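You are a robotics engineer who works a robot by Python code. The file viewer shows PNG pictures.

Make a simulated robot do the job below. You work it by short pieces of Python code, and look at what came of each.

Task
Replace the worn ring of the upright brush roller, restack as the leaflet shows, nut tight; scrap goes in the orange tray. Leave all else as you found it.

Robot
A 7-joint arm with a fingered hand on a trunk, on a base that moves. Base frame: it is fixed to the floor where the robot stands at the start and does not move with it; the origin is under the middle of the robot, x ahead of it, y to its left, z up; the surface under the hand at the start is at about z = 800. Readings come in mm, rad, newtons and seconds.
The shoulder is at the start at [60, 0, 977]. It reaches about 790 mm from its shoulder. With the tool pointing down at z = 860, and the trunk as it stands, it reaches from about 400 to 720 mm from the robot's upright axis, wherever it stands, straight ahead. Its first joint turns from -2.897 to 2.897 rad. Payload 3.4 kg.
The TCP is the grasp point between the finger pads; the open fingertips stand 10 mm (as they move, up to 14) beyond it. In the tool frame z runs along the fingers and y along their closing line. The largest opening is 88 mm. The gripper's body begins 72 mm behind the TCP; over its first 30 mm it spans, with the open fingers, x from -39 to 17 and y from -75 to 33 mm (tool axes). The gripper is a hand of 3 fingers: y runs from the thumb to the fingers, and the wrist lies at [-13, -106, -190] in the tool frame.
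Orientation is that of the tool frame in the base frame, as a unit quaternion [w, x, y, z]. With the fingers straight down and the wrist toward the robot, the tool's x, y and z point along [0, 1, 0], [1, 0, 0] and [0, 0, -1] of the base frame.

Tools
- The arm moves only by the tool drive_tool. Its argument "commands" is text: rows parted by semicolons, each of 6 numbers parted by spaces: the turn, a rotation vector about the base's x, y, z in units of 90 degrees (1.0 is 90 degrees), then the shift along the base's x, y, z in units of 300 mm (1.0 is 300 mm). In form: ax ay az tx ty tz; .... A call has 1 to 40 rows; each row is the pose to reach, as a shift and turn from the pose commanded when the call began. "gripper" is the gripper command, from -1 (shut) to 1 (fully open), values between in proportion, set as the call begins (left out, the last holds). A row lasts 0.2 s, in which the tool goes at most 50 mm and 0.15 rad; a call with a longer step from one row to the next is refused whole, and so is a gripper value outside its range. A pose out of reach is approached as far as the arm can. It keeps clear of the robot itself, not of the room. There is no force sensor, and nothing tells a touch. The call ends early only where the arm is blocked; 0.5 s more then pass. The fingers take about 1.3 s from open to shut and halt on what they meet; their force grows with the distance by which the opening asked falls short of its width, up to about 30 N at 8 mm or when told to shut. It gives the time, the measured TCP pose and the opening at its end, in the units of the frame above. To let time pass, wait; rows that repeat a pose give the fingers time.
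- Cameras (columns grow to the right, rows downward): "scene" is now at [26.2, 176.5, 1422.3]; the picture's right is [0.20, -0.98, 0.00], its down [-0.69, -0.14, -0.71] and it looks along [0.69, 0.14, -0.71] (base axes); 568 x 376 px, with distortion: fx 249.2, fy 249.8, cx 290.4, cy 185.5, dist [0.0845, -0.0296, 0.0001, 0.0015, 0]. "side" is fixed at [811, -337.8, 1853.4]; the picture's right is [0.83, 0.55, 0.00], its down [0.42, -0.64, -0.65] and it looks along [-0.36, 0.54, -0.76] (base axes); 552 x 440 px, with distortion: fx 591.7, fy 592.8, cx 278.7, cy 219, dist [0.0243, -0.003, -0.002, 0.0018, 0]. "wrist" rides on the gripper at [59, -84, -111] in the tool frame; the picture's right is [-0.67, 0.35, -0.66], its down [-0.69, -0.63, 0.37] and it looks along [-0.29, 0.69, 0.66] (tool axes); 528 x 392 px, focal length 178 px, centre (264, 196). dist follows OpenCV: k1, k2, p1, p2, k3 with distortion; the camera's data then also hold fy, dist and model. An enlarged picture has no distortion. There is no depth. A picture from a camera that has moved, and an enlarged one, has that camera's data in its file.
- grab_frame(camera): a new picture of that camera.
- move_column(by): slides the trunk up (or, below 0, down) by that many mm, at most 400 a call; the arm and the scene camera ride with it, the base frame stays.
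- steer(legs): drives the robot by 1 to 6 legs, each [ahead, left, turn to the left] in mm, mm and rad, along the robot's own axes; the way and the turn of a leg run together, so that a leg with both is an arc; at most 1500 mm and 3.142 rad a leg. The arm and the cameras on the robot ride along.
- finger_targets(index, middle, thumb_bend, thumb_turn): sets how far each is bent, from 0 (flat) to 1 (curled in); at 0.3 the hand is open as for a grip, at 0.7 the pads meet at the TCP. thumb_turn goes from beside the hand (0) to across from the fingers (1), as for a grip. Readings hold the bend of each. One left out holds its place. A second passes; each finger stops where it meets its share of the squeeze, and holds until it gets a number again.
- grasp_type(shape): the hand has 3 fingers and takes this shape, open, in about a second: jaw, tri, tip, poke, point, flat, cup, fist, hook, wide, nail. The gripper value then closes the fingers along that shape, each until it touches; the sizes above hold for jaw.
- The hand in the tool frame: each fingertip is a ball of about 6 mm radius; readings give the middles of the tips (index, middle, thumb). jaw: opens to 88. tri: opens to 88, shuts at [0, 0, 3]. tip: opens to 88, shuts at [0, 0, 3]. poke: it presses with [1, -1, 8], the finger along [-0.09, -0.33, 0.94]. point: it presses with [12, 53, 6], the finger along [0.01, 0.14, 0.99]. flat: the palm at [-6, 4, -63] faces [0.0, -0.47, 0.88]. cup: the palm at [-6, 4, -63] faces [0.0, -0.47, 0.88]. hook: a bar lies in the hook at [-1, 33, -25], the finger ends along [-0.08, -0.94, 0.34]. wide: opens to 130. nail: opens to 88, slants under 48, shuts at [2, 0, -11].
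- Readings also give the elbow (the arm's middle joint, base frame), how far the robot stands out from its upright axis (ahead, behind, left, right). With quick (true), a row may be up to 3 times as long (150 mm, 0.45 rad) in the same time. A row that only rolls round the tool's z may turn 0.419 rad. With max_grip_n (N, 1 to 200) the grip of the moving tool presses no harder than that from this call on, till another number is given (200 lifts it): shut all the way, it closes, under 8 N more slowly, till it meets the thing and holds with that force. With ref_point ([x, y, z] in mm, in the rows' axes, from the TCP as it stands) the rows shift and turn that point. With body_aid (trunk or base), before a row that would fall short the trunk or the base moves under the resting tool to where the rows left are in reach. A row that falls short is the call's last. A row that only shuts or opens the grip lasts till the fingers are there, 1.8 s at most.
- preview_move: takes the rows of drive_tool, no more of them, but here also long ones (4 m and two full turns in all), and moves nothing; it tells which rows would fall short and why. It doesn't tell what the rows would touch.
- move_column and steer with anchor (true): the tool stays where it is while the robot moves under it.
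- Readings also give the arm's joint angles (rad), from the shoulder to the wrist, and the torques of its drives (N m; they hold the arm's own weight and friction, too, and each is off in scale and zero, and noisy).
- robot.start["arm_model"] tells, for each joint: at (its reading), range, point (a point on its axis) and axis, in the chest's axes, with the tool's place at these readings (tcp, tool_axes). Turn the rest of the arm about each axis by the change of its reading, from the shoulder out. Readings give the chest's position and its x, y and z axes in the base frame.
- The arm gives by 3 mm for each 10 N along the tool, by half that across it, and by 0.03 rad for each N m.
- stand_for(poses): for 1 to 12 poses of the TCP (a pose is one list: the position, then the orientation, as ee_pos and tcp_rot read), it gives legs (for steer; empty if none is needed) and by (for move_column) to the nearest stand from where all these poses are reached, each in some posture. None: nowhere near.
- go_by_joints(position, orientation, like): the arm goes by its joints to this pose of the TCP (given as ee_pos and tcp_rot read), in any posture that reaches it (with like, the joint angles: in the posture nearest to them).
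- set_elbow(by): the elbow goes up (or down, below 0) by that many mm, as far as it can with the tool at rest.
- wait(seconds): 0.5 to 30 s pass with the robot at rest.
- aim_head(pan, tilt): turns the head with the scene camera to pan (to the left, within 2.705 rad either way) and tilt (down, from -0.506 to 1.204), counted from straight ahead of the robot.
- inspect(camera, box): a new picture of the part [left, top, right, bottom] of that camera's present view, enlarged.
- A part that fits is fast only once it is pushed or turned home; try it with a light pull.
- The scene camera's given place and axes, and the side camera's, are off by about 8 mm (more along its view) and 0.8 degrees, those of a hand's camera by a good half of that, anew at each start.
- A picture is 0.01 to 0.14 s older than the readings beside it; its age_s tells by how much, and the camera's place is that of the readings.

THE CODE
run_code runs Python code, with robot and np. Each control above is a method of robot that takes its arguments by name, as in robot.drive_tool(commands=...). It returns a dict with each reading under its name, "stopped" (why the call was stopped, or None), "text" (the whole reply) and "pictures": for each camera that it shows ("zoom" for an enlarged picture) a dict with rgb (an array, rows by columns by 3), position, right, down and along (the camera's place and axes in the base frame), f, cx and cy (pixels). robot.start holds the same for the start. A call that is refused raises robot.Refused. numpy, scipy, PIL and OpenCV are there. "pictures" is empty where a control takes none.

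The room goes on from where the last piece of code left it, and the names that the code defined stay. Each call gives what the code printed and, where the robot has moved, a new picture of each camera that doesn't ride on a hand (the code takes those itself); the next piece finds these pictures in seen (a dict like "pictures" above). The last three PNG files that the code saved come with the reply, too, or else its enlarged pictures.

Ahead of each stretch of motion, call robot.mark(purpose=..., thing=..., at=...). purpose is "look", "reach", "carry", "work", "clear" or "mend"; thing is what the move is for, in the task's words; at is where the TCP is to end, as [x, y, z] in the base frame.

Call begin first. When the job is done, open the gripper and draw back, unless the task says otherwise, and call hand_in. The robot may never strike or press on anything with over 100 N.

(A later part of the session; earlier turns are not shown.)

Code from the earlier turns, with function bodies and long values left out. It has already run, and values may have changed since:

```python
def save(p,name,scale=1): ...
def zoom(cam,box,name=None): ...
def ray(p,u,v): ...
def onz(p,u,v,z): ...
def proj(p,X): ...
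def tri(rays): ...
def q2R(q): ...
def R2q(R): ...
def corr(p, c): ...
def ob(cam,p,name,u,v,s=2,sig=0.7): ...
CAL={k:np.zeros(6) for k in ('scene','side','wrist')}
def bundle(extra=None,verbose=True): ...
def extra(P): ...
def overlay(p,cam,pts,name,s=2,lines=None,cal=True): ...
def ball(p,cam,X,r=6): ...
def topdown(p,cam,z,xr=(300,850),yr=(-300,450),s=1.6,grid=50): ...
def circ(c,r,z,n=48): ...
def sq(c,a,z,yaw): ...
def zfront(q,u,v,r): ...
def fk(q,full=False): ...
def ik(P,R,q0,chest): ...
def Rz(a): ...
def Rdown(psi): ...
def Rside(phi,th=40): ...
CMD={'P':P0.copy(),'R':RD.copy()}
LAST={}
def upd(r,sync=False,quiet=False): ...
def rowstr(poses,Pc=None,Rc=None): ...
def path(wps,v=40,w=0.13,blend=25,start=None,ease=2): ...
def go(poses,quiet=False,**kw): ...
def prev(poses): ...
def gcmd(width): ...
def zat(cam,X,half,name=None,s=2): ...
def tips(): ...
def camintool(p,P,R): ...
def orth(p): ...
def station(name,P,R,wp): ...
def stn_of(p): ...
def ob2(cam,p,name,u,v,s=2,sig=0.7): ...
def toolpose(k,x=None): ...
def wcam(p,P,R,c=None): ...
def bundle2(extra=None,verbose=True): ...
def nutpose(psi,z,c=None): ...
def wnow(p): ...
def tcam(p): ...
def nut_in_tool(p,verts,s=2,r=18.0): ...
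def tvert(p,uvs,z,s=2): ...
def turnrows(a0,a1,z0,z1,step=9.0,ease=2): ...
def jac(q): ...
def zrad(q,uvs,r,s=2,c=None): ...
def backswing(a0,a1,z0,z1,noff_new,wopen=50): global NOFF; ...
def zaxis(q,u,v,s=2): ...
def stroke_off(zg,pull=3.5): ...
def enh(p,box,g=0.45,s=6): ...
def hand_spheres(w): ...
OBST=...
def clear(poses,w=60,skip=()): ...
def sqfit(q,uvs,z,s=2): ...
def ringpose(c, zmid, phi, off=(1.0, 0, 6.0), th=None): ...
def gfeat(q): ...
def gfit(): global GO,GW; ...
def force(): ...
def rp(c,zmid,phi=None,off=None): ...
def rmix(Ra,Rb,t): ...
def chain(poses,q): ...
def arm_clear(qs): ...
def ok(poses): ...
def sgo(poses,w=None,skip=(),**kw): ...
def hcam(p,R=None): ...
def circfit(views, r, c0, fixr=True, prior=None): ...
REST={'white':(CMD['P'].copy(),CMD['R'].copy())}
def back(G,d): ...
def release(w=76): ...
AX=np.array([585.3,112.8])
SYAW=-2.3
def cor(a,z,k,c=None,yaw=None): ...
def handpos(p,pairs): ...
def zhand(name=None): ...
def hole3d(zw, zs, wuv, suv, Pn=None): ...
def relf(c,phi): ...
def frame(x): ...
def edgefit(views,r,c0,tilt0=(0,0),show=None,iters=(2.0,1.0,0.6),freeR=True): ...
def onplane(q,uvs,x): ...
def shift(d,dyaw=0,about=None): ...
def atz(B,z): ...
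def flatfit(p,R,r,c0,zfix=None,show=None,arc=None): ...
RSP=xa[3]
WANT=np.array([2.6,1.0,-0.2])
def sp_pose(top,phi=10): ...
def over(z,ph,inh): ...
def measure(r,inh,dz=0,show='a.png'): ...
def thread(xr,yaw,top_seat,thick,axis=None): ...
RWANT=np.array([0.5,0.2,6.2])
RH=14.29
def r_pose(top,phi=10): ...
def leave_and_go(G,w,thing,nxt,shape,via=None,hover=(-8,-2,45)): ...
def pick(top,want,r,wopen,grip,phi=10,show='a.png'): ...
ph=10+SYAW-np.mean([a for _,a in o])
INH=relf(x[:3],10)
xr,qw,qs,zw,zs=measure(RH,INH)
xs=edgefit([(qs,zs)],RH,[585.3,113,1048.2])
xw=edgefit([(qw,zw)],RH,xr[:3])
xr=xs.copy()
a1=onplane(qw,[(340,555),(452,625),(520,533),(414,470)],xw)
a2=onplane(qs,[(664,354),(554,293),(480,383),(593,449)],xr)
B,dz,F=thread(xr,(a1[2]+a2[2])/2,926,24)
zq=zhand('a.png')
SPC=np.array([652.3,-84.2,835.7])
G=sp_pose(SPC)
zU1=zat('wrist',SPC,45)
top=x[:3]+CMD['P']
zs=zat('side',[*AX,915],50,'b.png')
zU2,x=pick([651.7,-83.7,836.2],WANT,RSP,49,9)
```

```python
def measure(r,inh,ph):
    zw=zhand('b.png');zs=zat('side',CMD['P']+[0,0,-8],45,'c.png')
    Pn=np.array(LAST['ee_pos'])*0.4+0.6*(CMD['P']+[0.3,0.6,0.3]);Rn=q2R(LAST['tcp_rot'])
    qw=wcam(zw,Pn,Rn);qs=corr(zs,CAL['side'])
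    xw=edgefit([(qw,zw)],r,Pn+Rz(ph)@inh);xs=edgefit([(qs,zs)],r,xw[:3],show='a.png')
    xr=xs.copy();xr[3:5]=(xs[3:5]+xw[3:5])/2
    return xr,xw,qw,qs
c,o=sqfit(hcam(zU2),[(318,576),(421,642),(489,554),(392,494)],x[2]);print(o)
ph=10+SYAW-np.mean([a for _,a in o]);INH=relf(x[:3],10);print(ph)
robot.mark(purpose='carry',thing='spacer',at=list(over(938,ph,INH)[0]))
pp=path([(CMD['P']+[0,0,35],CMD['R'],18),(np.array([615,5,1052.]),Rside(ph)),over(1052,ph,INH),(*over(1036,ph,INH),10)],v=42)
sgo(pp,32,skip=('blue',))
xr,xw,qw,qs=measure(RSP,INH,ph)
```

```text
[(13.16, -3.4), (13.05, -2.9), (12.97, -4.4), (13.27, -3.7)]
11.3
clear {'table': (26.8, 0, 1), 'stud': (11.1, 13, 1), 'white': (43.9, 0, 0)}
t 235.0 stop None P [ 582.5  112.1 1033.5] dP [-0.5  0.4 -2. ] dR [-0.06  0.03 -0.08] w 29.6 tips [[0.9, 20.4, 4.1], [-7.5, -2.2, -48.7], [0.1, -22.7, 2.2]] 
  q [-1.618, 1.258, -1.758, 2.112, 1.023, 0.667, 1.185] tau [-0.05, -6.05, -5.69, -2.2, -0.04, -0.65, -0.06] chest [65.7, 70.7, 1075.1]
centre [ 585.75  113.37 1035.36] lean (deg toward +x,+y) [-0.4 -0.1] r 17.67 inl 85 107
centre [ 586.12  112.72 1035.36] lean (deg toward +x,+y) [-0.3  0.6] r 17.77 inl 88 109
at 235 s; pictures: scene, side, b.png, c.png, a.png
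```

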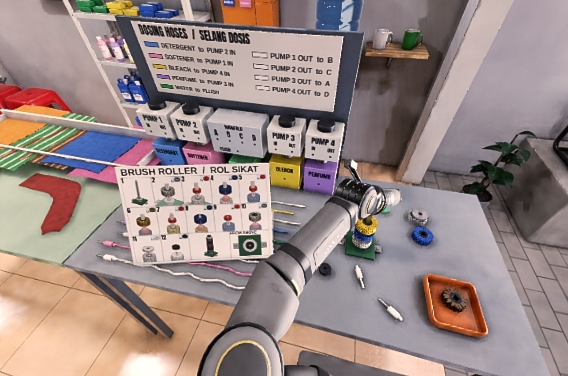

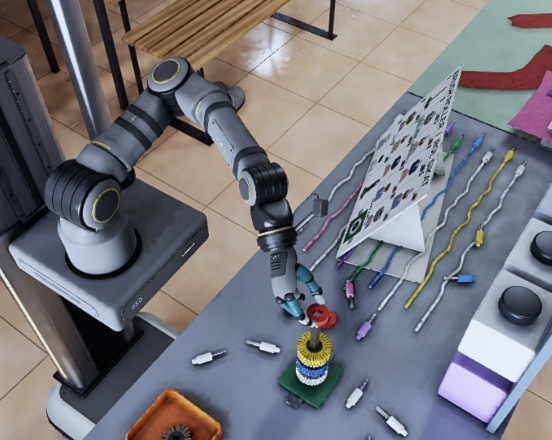

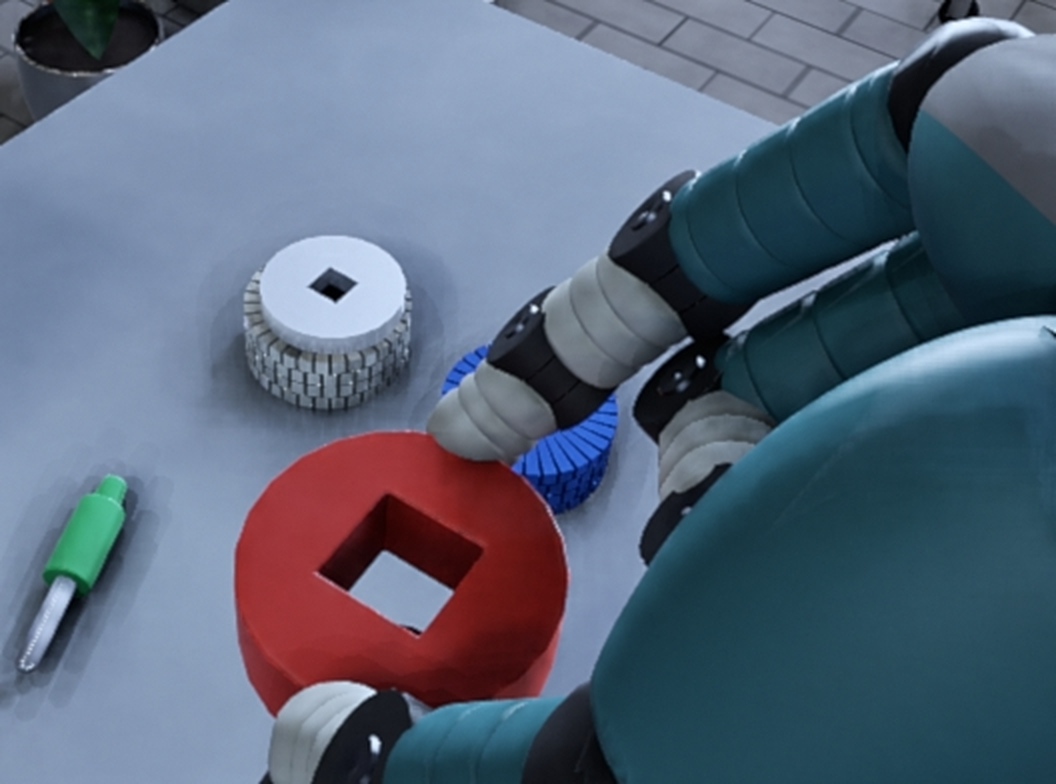

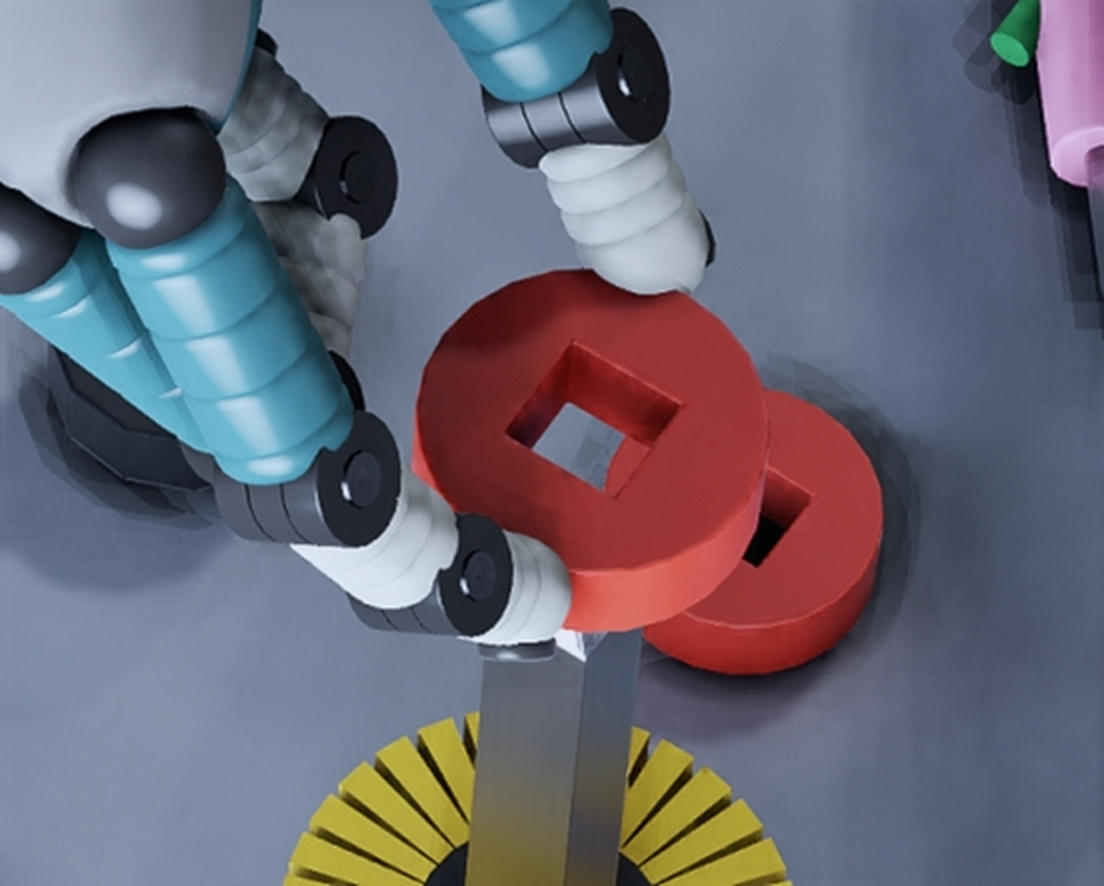

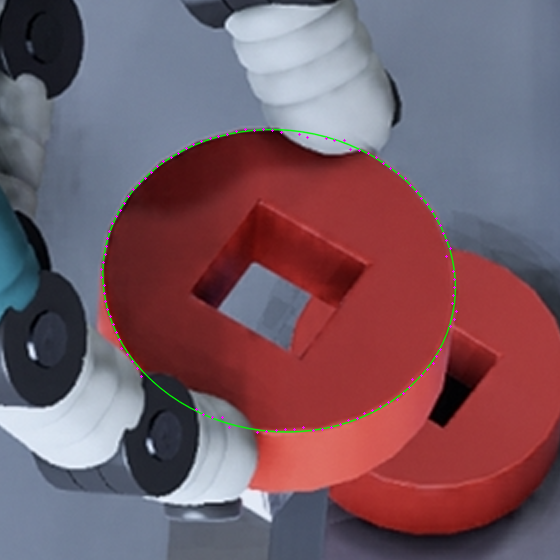

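```python
print(LAST['elbow'])
a1=onplane(qw,[(313,573),(417,638),(485,550),(387,492)],xw);a2=onplane(qs,[(688,404),(574,339),(505,433),(614,499)],xr);print(a1,a2)
B,dz,F=thread(xr,(a1[2]+a2[2])/2,938,12)
zq=zhand('a.png');x=flatfit(zq,None,RSP,Rz(ph)@INH)
assert F[2]<3 and abs(x[2])<1.6
sgo(path([(*atz(B,947+dz),16),(*atz(B,938.0+dz),5)]));print(force(),LAST['elbow'])
zs=zat('side',[*AX,930],50,'c.png')
```

```text
[147.4, 318.9, 1161.8]
(array([ 585.96,  113.4 , 1035.37]), array([-1. , -1.2, -1.4, -2.4]), -1.5) (array([ 586.29,  112.89, 1035.36]), array([-1.2, -0.5, -2.6, -2.4]), -1.7)
t 236.9 stop None P [ 582.6  111.9 1004.6] dP [ 0.4  0.1 -0.6] dR [-0.07 -0.04 -0.01] w 29.5 tips [[1.6, 20.0, 4.0], [-7.5, -2.2, -48.7], [1.1, -22.2, 1.6]] 
  q [-1.614, 1.279, -1.676, 2.142, 1.068, 0.6, 1.203] tau [0.35, -5.23, -5.53, -0.8, -0.2, -0.65, -0.06] chest [65.6, 70.9, 1075.1]
[-0.7  2.   0.9]
circle [ 3.43  0.46 -1.11 17.93] inl 115 137
t 239.0 stop None P [581.2 112.3 938.4] dP [-1.   0.5  0.2] dR [-0.07 -0.04 -0.01] w 29.3 tips [[1.6, 20.0, 4.0], [-7.5, -2.2, -48.7], [0.5, -22.7, 3.0]] 
  q [-1.585, 1.33, -1.478, 2.168, 1.208, 0.461, 1.211] tau [-0.42, -6.22, -5.67, -1.47, 0.06, -0.57, -0.03] chest [65.7, 70.9, 1076.5]
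(array([-0.8, -0.2,  0.3]), array([-0.07, -0.01,  0.02, -0.06,  0.19, -0.05, -0.01])) [157.9, 322.9, 1135.6]
at 239 s; pictures: scene, side, a.png, c.png
```

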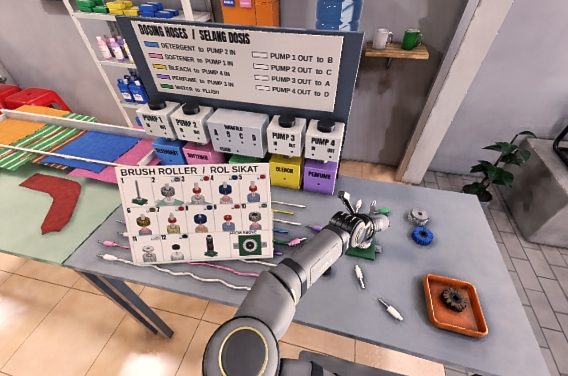

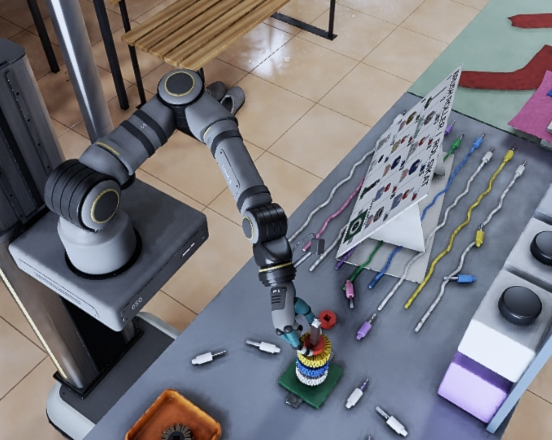

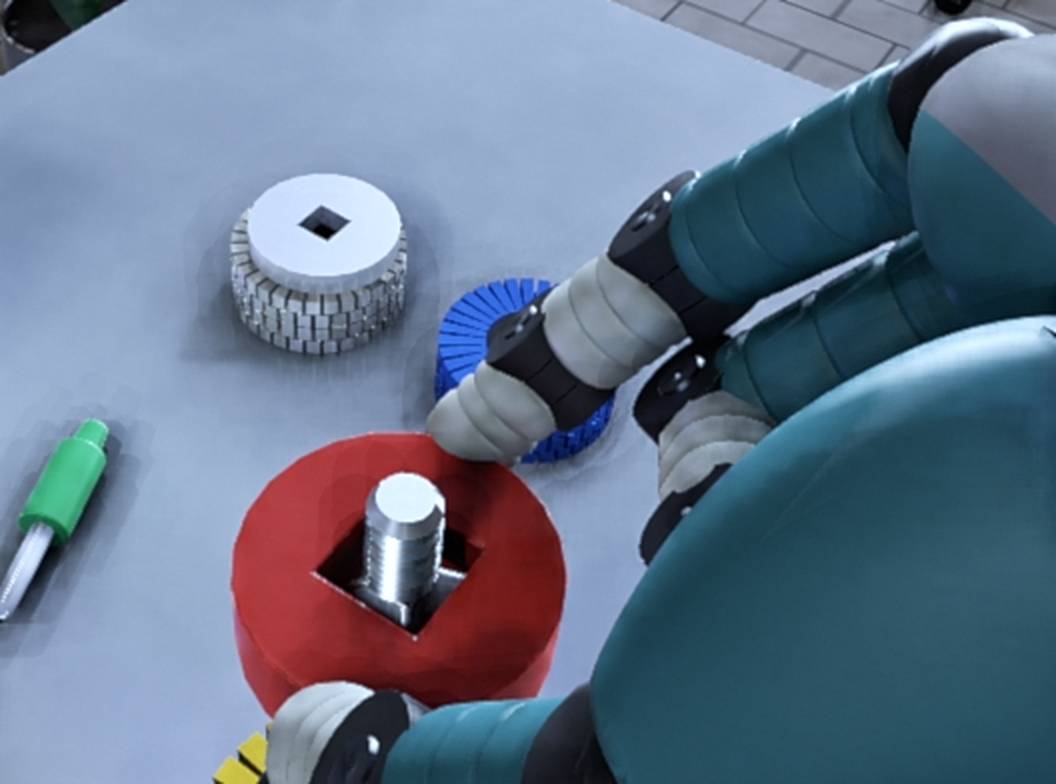

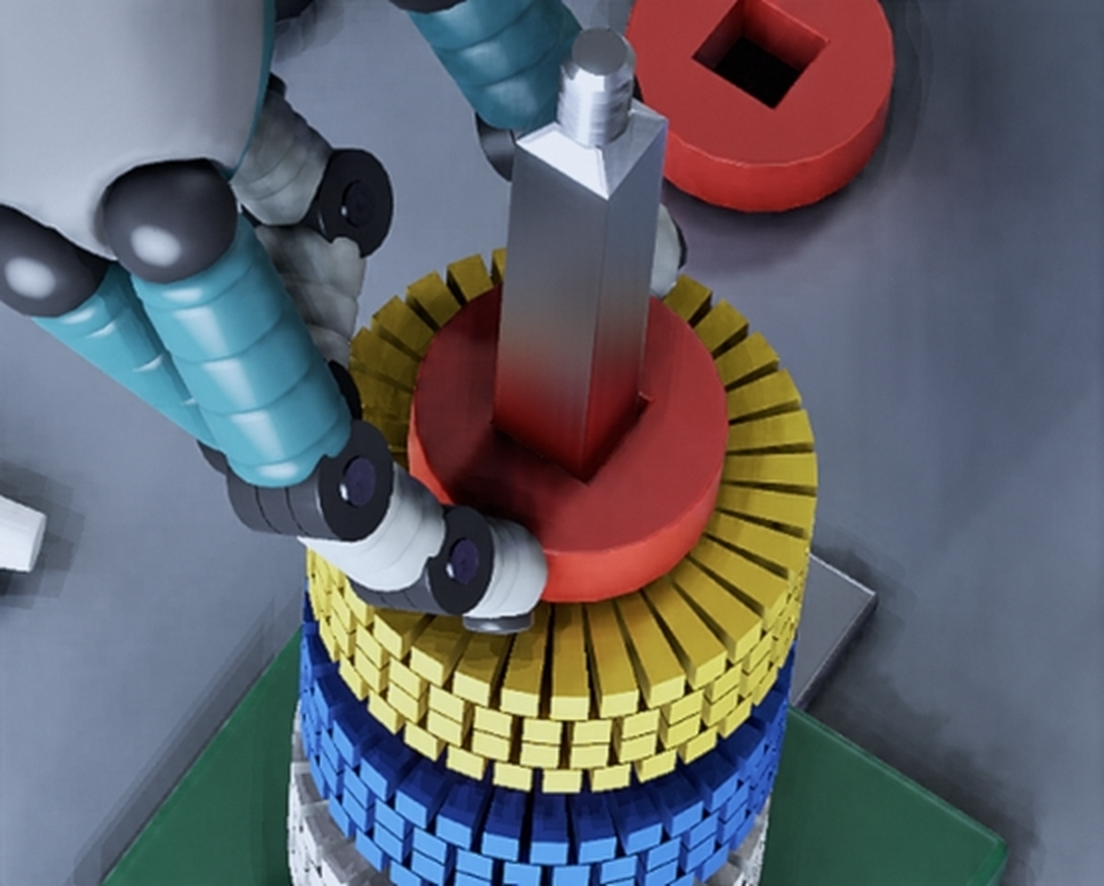

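```python
OBST['sp']=('cyl',585.3,112.8,18,938);OBST['blue']=('cyl',654.5,-84.3,29,824)
BL=np.array([654.3,-84.2,824.0]);G=r_pose(BL)
cur=(CMD['P'].copy(),CMD['R'].copy())
pp=path([(*back(cur,25),20),back(cur,85),([545,5,970],G[1]),(G[0]+[-8,-2,45],G[1]),G,(G[0]+[0,0,35],G[1]),([605,5,1056],G[1]),rp(AX,1050),rp(AX,949)],v=45)
print(len(pp),ok(pp));qs_=chain(pp[::2],LAST['joint angles']);arm_clear([q for q,e in qs_])
leave_and_go(G,48,'spacer','upper blue ring','jaw',via=lambda b:[([545,5,970],G[1])]);print(LAST['elbow'])
zV1=zat('wrist',BL,45);x=flatfit(zV1,None,RH,BL-CMD['P'],show='a.png');top=x[:3]+CMD['P'];print(top)
```

```text
23 True
arm {'roller': 68, 'stud': 69, 'leaflet': 161, 'pump': 283, 'plate': 126, 'nut': 166, 'white': 206, 'blue': 154, 'spA': 200, 'tn': 140, 'tf': 101, 'tl': 100, 'tr': 172, 'le0': 254, 'le1': 241, 'le2': 225, 'le3': 216, 'le4': 215, 'le5': 221, 'le6': 236, 'hose': 345, 'sp': 72}
clear {'table': (49.0, 9, 1), 'roller': (41.8, 0, 1), 'stud': (27.3, 0, 0), 'white': (56.3, 9, 0), 'blue': (24.1, 9, 1), 'sp': (38.8, 0, 1)}
t 243.5 stop None P [646.8 -88.4 863.5] dP [ 1.  -1.9  0.7] dR [-0.11  0.21 -0.02] w 49.0 tips [[-0.1, 29.6, 4.7], [-6.6, -2.9, -40.1], [0.2, -30.1, 2.4]] 
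  q [-0.279, 0.801, -0.545, 1.906, 0.642, -0.281, 0.977] tau [0.22, -8.51, -2.54, -3.28, -0.06, -0.6, -0.01] chest [65.3, 70.9, 1076.2]
[329.5, 109.0, 1234.2]
circle [  6.46   3.77 -38.68  14.29] inl 141 152
[652.30587825 -82.71015455 824.11915034]
at 244 s; pictures: scene, side, a.png
```

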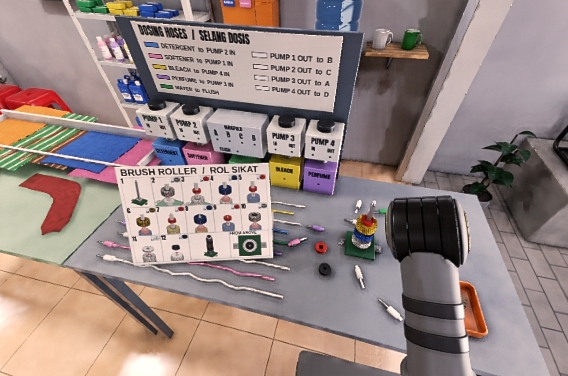

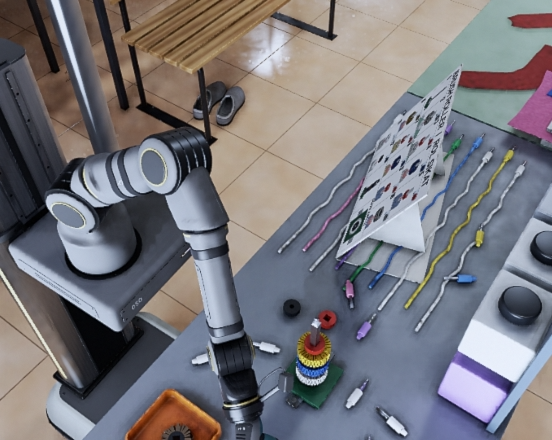

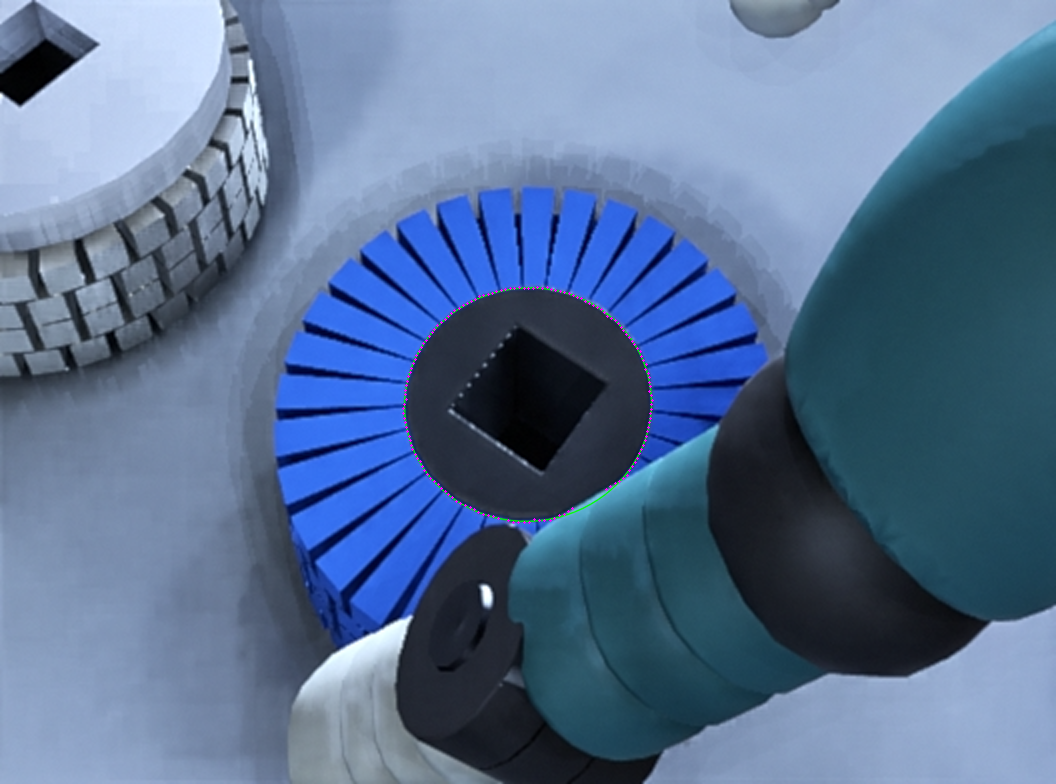

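```python
zV2,x=pick([653.2,-83.4,824.2],RWANT,RH,74,14)
```

```text
circle [ 0.32  0.88  5.96 14.29] inl 152 160
off [-0.03  0.61 -0.24]
t 250.1 stop None P [652.9 -84.  817.2] dP [ 0.2 -0.3 -0.8] dR [-0.11  0.21 -0.02] w 51.8 tips [[5.0, 31.7, 3.5], [-8.9, 33.9, 2.6], [0.1, -32.0, 3.3]] 
  q [-0.223, 0.939, -0.468, 1.829, 0.639, -0.351, 1.025] tau [-0.25, -9.68, -2.82, -3.05, -0.01, -0.58, -0.03] chest [65.4, 70.9, 1076.2]
(array([ 0.3,  0. , -0.4]), array([ 0.1 , -0.11, -0.06,  0.03,  0.04, -0.05, -0.01]))
circle [ 0.9  -0.02  6.53 14.29] inl 154 160
in hand [ 0.88 -0.17  6.53]
at 250 s; pictures: scene, side, a.png
```

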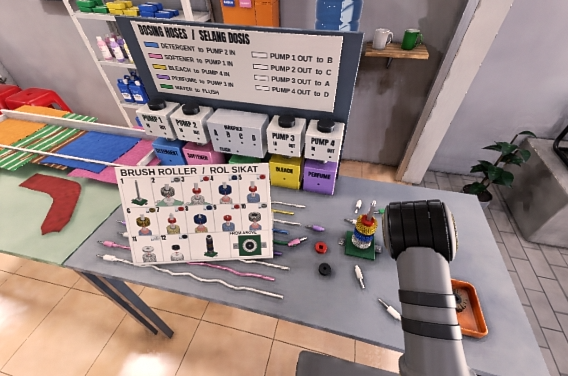

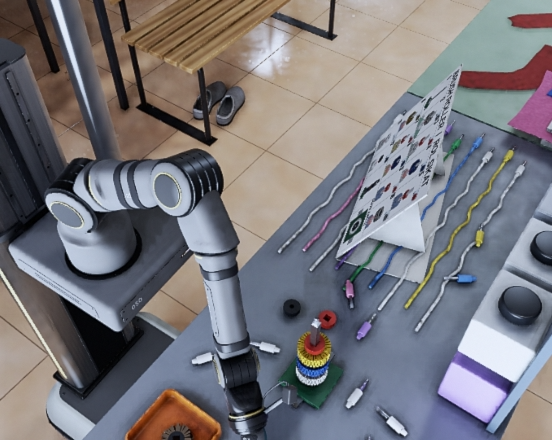

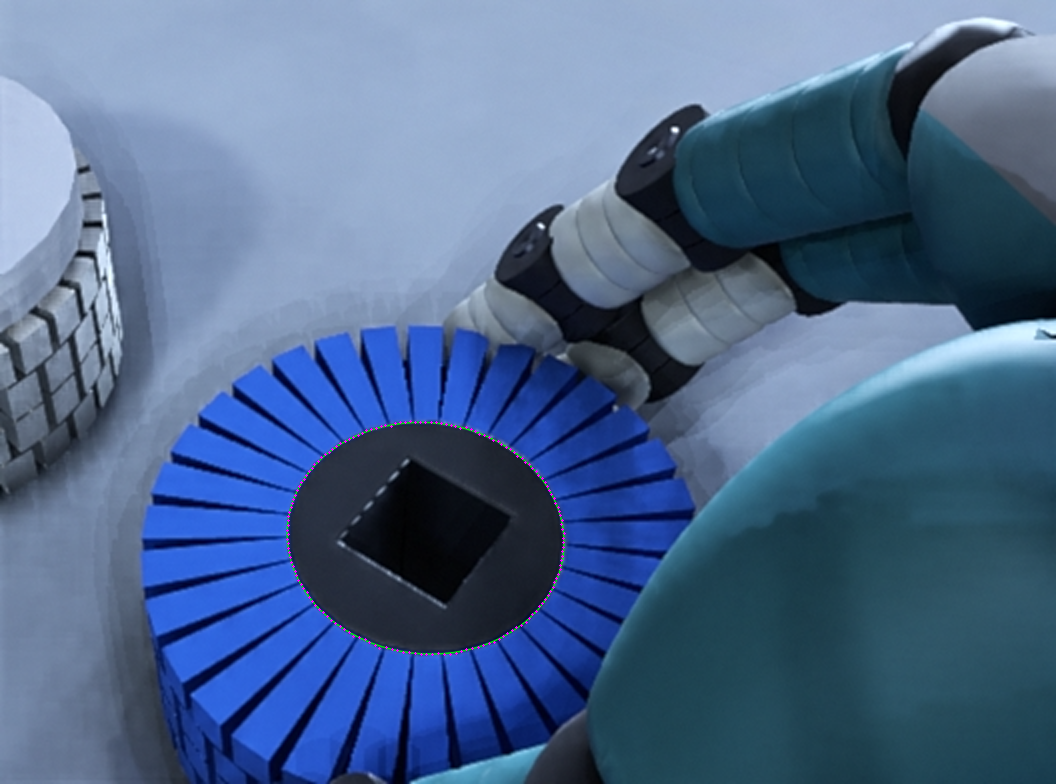

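```python
c,o=sqfit(hcam(zV2),[(336,540),(446,609),(516,519),(409,456)],x[2]);print(o)
ph=10+SYAW-np.mean([a for _,a in o]);INH=relf(x[:3],10);print(ph)
OBST.pop('blue')
robot.mark(purpose='carry',thing='upper blue ring',at=list(over(962,ph,INH)[0]))
pp=path([(CMD['P']+[0,0,35],Rside(8),18),(np.array([625,-55,945.]),Rside(-3)),(np.array([600,10,1056.]),Rside(0)),over(1064,ph,INH),(*over(1048,ph,INH),10)],v=42)
qs_=chain(pp,LAST['joint angles']);arm_clear([q for q,e in qs_]);print([round(q[5],2) for q,e in qs_])
sgo(pp,52)
xr,xw,qw,qs=measure(RH,INH,ph)
```

```text
[(13.55, -3.2), (13.3, -2.8), (13.72, -3.4), (13.35, -2.1)]
10.575
arm {'roller': 61, 'stud': 54, 'leaflet': 194, 'pump': 262, 'plate': 109, 'nut': 193, 'white': 196, 'spA': 212, 'tn': 129, 'tf': 85, 'tl': 85, 'tr': 163, 'le0': 342, 'le1': 320, 'le2': 293, 'le3': 272, 'le4': 258, 'le5': 252, 'le6': 253, 'hose': 345, 'sp': 69}
[np.float64(-0.34), np.float64(-0.31), np.float64(-0.24), np.float64(-0.08), np.float64(0.15), np.float64(0.31), np.float64(0.41), np.float64(0.51), np.float64(0.57), np.float64(0.6), np.float64(0.61), np.float64(0.61), np.float64(0.59), np.float64(0.59)]
clear {'table': (8.6, 0, 1), 'stud': (21.5, 13, 1), 'white': (40.9, 0, 0), 'tf': (53.9, 0, 14), 'tl': (53.7, 0, 14)}
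t 254.0 stop None P [ 585.5  113.5 1040. ] dP [ 1.1  0.7 -1.5] dR [-0.02 -0.18 -0.08] w 51.0 tips [[5.4, 30.9, 3.3], [-9.3, 32.3, 3.9], [0.4, -32.8, 2.9]] 
  q [-1.623, 1.197, -1.749, 2.084, 0.906, 0.646, 1.272] tau [0.08, -5.98, -5.59, -2.25, -0.1, -0.69, -0.06] chest [64.9, 71.3, 1075.0]
centre [ 585.36  114.15 1047.59] lean (deg toward +x,+y) [-1.2  0.1] r 14.17 inl 121 122
centre [ 586.21  113.73 1047.59] lean (deg toward +x,+y) [-0.7  0.8] r 14.36 inl 115 122
at 254 s; pictures: scene, side, b.png, c.png, a.png
```

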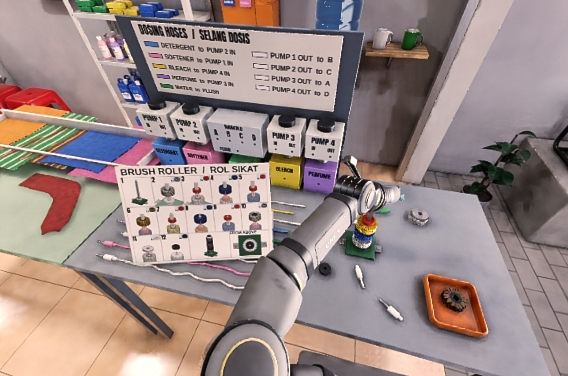

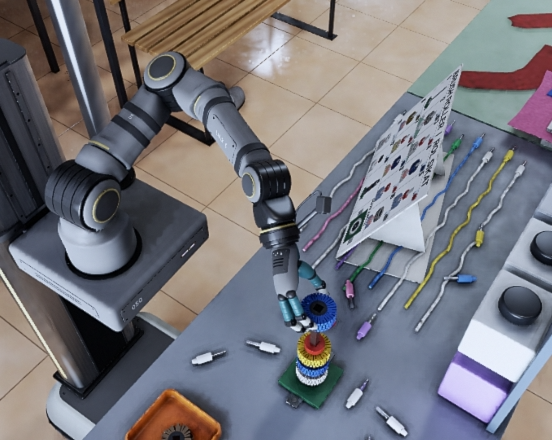

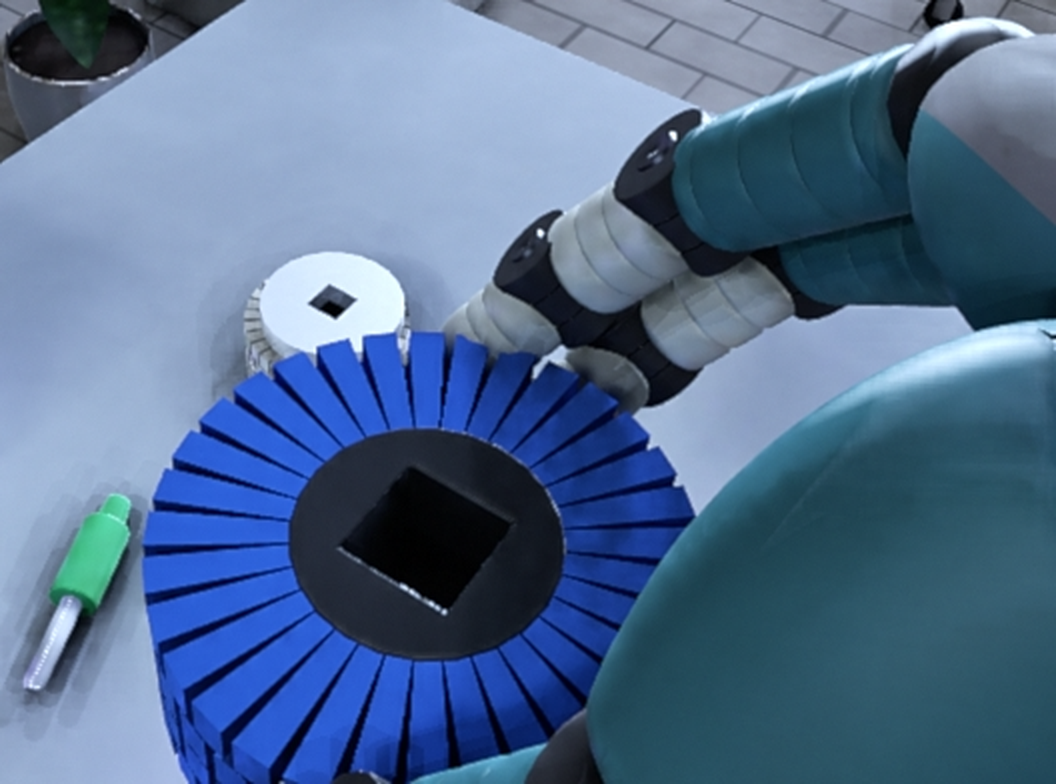

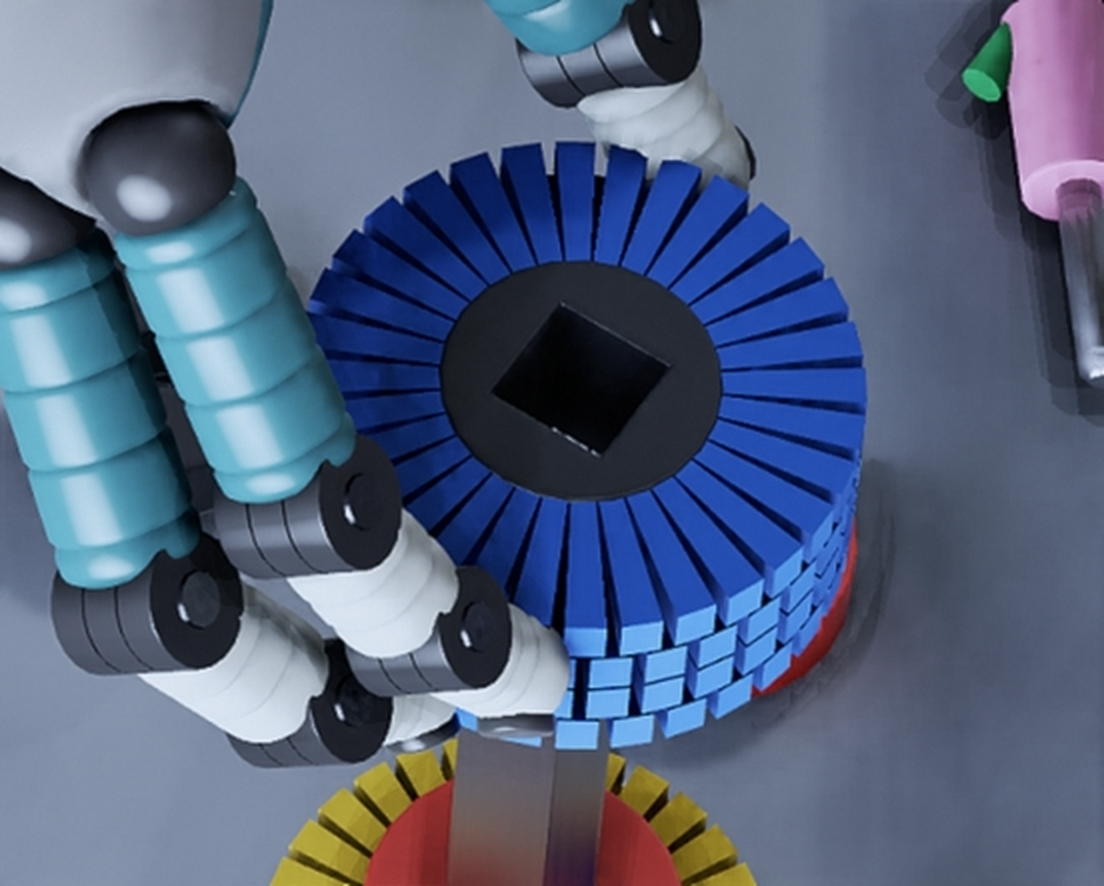

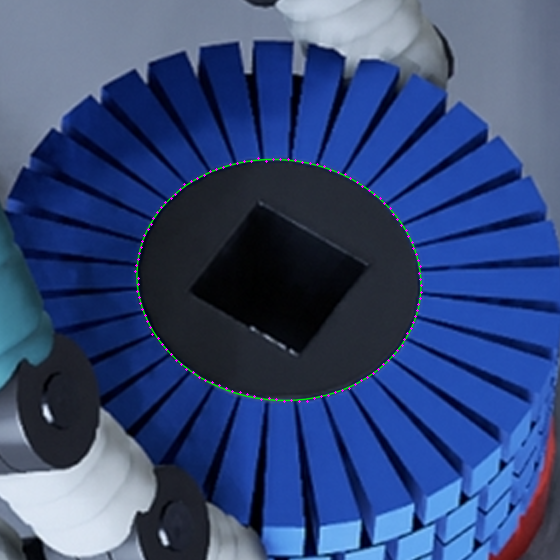

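```python
import inspect as _i
print(CMD,OBST)
print(xr,xw)
a1=onplane(qw,[(337,547),(447,615),(517,523),(410,464)],xw);a2=onplane(qs,[(672,365),(562,301),(491,392),(601,458)],xr)
print(a1,a2)
```

```text
{'P': array([ 584.40374753,  112.80561289, 1041.47      ]), 'R': array([[ 7.53033576e-01,  1.83522447e-01,  6.31870196e-01],
       [ 1.40586350e-01, -9.83015519e-01,  1.17965955e-01],
       [ 6.42787610e-01,  6.93889390e-18, -7.66044443e-01]])} {'roller': ('cyl', 585.3, 112.8, 29, 926), 'stud': ('cyl', 585.3, 112.8, 9, 1017), 'leaflet': ('box', 470, 720, 415, 900, 1065), 'pump': ('box', 775, 950, 205, 900, 1050), 'plate': ('box', 538, 634, 50, 182, 808), 'nut': ('cyl', 476, 217.6, 18, 817), 'white': ('cyl', np.float64(735.0), np.float64(-85.0), 29, 832), 'spA': ('cyl', np.float64(545.0), np.float64(235.0), 18, 812), 'tn': ('box', 379, 386, -185, -55, 830), 'tf': ('box', 505, 512, -185, -55, 830), 'tl': ('box', 379, 512, -62, -54, 830), 'tr': ('box', 379, 512, -185, -177, 830), 'le0': ('cyl', np.float64(486.0), np.float64(381.0), 8, np.float64(819.0)), 'le1': ('cyl', np.float64(510.66666666666663), np.float64(387.0), 8, np.float64(862.1666666666666)), 'le2': ('cyl', np.float64(535.3333333333334), np.float64(393.0), 8, np.float64(905.3333333333335)), 'le3': ('cyl', np.float64(560.0), np.float64(399.0), 8, np.float64(948.5)), 'le4': ('cyl', np.float64(584.6666666666666), np.float64(405.0), 8, np.float64(991.6666666666667)), 'le5': ('cyl', np.float64(609.3333333333333), np.float64(411.0), 8, np.float64(1034.8333333333333)), 'le6': ('cyl', np.float64(634.0), np.float64(417.0), 8, np.float64(1078.0)), 'hose': ('box', 706, 718, 309, 500, 808.5), 'sp': ('cyl', 585.3, 112.8, 18, 938)}
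[ 5.86207557e+02  1.13727288e+02  1.04759233e+03 -7.56444091e-03
 -1.62412394e-02  1.43597139e+01] [ 5.85361013e+02  1.14153798e+02  1.04759228e+03 -9.35525697e-04
 -2.01361881e-02  1.41658284e+01]
(array([ 585.37,  113.94, 1047.59]), array([-1.7, -1.9, -0.4, -2.1]), -1.5) (array([ 586.2 ,  113.86, 1047.59]), array([-2.3, -1.9, -2.8, -1.8]), -2.2)
at 254 s; pictures: none, as the robot has not moved
```

```python
B,dz,F=thread(xr,(a1[2]+a2[2])/2,962,24)
z=zhand('b.png');x=flatfit(z,None,RH,Rz(ph)@INH);print('in hand',relf(x[:3],ph),dz)
```

```text
t 256.0 stop None P [ 583.1  112.2 1010.7] dP [-0.1  0.2 -0.2] dR [-0.09 -0.04 -0.15] w 51.9 tips [[4.7, 31.7, 3.3], [-8.0, 32.2, 3.5], [0.7, -32.7, 2.4]] 
  q [-1.62, 1.22, -1.67, 2.122, 0.949, 0.579, 1.292] tau [-0.47, -5.33, -5.77, -1.63, -0.07, -0.67, -0.01] chest [64.9, 71.3, 1075.0]
[-0.1  0.3 -0.4]
circle [ 0.91  0.4   6.49 14.29] inl 97 160
in hand [0.97 0.22 6.49] -6.122326155184737
at 256 s; pictures: scene, side, b.png
```

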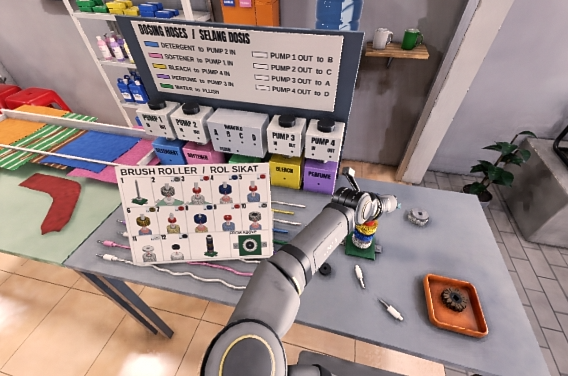

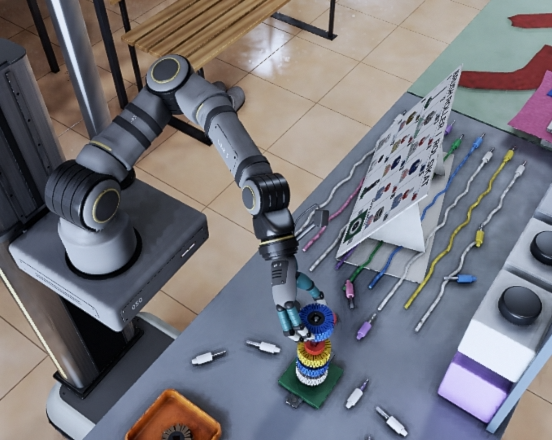

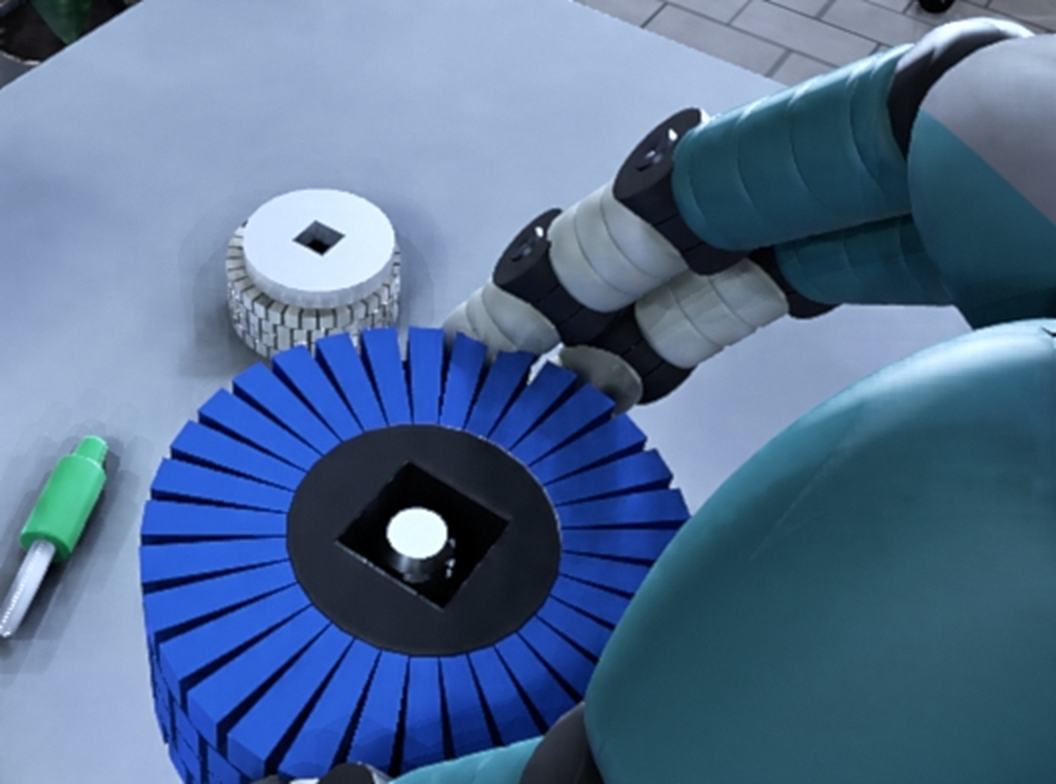

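```python
sgo(path([(*atz(B,971+dz),16),(*atz(B,961.8+dz),5)]));print(force())
z=zhand('b.png');x=flatfit(z,None,RH,Rz(ph)@INH);print('in hand',relf(x[:3],ph))
OBST['roller']=('cyl',585.3,112.8,29,962);OBST.pop('sp',None)
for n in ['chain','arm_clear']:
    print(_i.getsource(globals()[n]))
print(REST)
```

```text
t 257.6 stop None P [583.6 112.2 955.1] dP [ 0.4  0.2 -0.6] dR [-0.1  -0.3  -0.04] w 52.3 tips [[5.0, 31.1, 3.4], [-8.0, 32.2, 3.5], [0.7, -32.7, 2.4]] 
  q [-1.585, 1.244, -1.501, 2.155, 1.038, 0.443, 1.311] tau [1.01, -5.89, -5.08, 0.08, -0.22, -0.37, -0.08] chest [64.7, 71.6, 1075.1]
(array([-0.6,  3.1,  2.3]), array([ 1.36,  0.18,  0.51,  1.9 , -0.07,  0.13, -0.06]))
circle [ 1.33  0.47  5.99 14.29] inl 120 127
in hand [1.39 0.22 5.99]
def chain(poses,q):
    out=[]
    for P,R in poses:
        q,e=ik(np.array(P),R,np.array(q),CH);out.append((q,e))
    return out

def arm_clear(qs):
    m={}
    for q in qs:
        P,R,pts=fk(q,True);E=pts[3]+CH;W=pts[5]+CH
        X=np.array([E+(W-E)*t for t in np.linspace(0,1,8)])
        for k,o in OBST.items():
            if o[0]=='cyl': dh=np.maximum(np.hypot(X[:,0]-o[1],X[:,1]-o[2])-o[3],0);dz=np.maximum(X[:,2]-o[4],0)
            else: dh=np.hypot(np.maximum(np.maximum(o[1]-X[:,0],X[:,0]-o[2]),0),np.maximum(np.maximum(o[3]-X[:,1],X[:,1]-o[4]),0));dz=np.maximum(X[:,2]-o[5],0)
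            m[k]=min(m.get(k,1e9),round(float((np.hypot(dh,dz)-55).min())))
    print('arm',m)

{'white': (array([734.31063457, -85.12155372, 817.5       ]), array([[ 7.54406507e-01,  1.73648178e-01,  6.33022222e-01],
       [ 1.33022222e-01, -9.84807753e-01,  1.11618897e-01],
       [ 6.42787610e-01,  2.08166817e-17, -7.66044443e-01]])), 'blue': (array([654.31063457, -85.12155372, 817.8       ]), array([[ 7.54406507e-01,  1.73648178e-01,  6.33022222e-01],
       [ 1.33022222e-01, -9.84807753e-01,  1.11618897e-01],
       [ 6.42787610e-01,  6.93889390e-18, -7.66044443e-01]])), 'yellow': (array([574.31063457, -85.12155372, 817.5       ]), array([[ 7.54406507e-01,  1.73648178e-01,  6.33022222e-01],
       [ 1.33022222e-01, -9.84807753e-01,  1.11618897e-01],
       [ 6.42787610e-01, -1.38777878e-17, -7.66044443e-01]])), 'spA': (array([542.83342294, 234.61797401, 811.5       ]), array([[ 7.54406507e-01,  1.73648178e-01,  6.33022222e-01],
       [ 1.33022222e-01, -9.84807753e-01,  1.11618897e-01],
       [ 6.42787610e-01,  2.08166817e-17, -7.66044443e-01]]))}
at 258 s; pictures: scene, side, b.png
```

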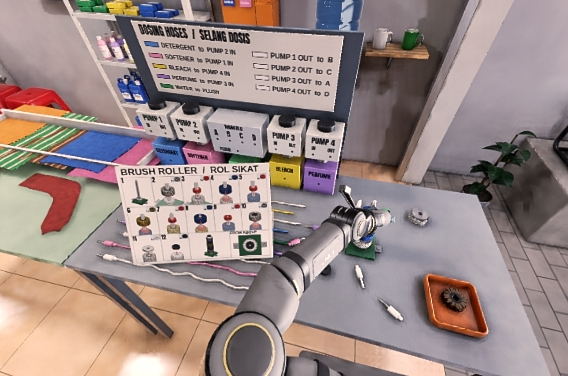

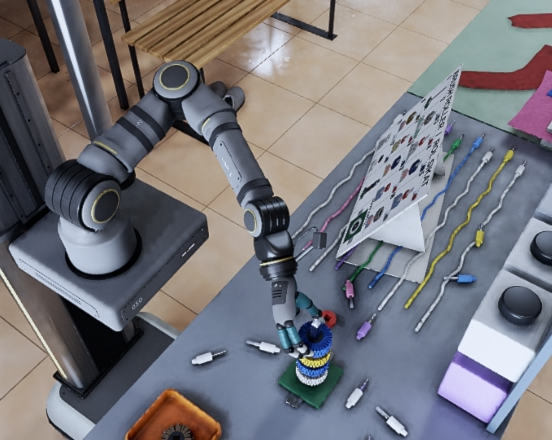

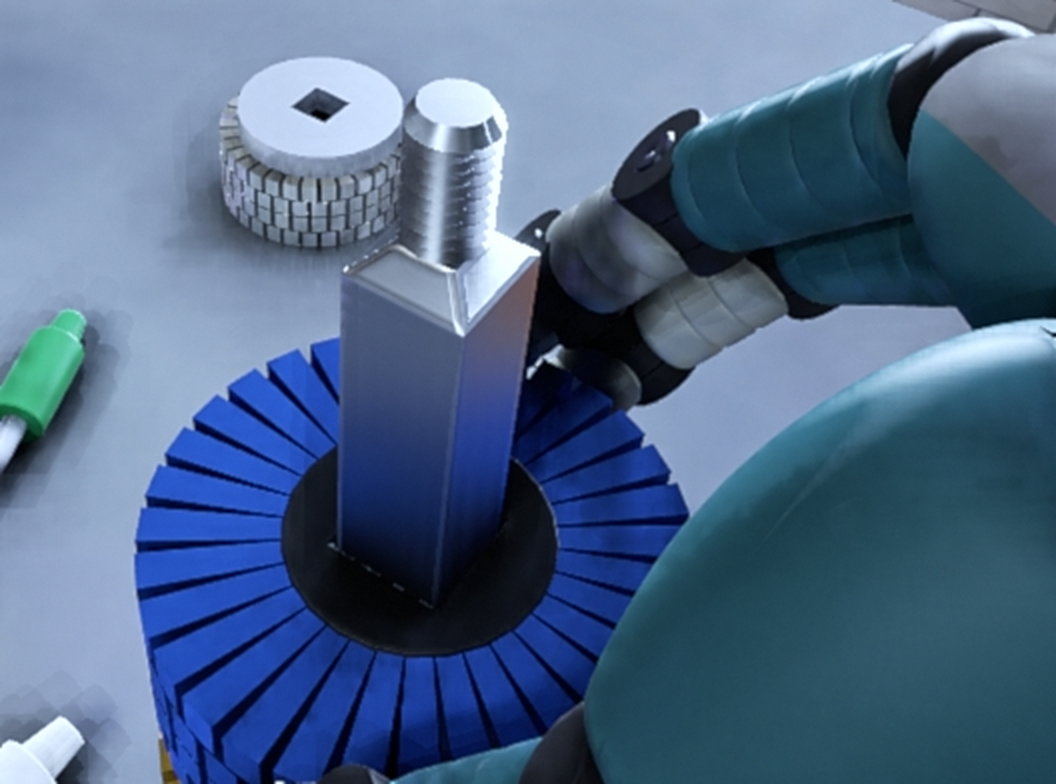

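```python
top=np.array([547.9,235.7,811.7])
G=sp_pose(top)
cur=(CMD['P'].copy(),CMD['R'].copy())
b=back(cur,85)
via=lambda b:[(np.array([520,215,950.]),Rside(10))]
pp=path([(*back(cur,25),20),b]+via(b)+[(G[0]+[-8,-2,45],G[1])],v=40)
print(b[0],len(pp))
OBST['spA']=('cyl',547.9,235.7,18,812)
clear(pp[2:],74);print(ok(pp))
ch=chain(pp+path([G],start=pp[-1]),LAST['joint angles']);
for q,e in ch: print(np.round(q,2),np.round(e,2))
arm_clear([q for q,e in ch])
z=zat('side',top,40,'c.png')
```

```text
[ 529.43728979  102.40042826 1020.79145151] 11
clear {'table': (43.1, 8, 1), 'roller': (20.9, 3, 0), 'stud': (32.8, 2, 0), 'plate': (34.4, 8, 1), 'nut': (54.1, 8, 1), 'spA': (40.0, 8, 1)}
True
[-1.6   1.24 -1.51  2.17  1.03  0.45  1.31] 0.0
[-1.65  1.22 -1.56  2.21  1.01  0.47  1.3 ] 0.0
[-1.73  1.21 -1.66  2.27  0.98  0.51  1.28] 0.0
[-1.82  1.23 -1.73  2.31  0.94  0.57  1.3 ] 0.0
[-1.87  1.3  -1.71  2.3   0.93  0.63  1.39] 0.0
[-1.91  1.39 -1.65  2.25  0.94  0.68  1.52] 0.0
[-1.94  1.46 -1.59  2.19  0.94  0.73  1.64] 0.0
[-1.93  1.52 -1.51  2.13  0.97  0.74  1.73] 0.0
[-1.9   1.58 -1.43  2.07  1.01  0.71  1.79] 0.0
[-1.87  1.63 -1.37  2.02  1.03  0.69  1.84] 0.0
[-1.86  1.64 -1.35  2.    1.04  0.69  1.86] 0.0
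[-1.86  1.66 -1.34  1.99  1.05  0.68  1.87] 0.0
[-1.84  1.69 -1.31  1.96  1.06  0.67  1.9 ] 0.0
[-1.82  1.72 -1.28  1.92  1.08  0.66  1.93] 0.0
[-1.82  1.73 -1.27  1.91  1.08  0.65  1.94] 0.0
arm {'roller': 142, 'stud': 127, 'leaflet': 68, 'pump': 292, 'plate': 185, 'nut': 115, 'white': 410, 'spA': 150, 'tn': 312, 'tf': 316, 'tl': 308, 'tr': 401, 'le0': 110, 'le1': 98, 'le2': 101, 'le3': 120, 'le4': 145, 'le5': 169, 'le6': 194, 'hose': 284}
at 258 s; pictures: scene, side, c.png
```

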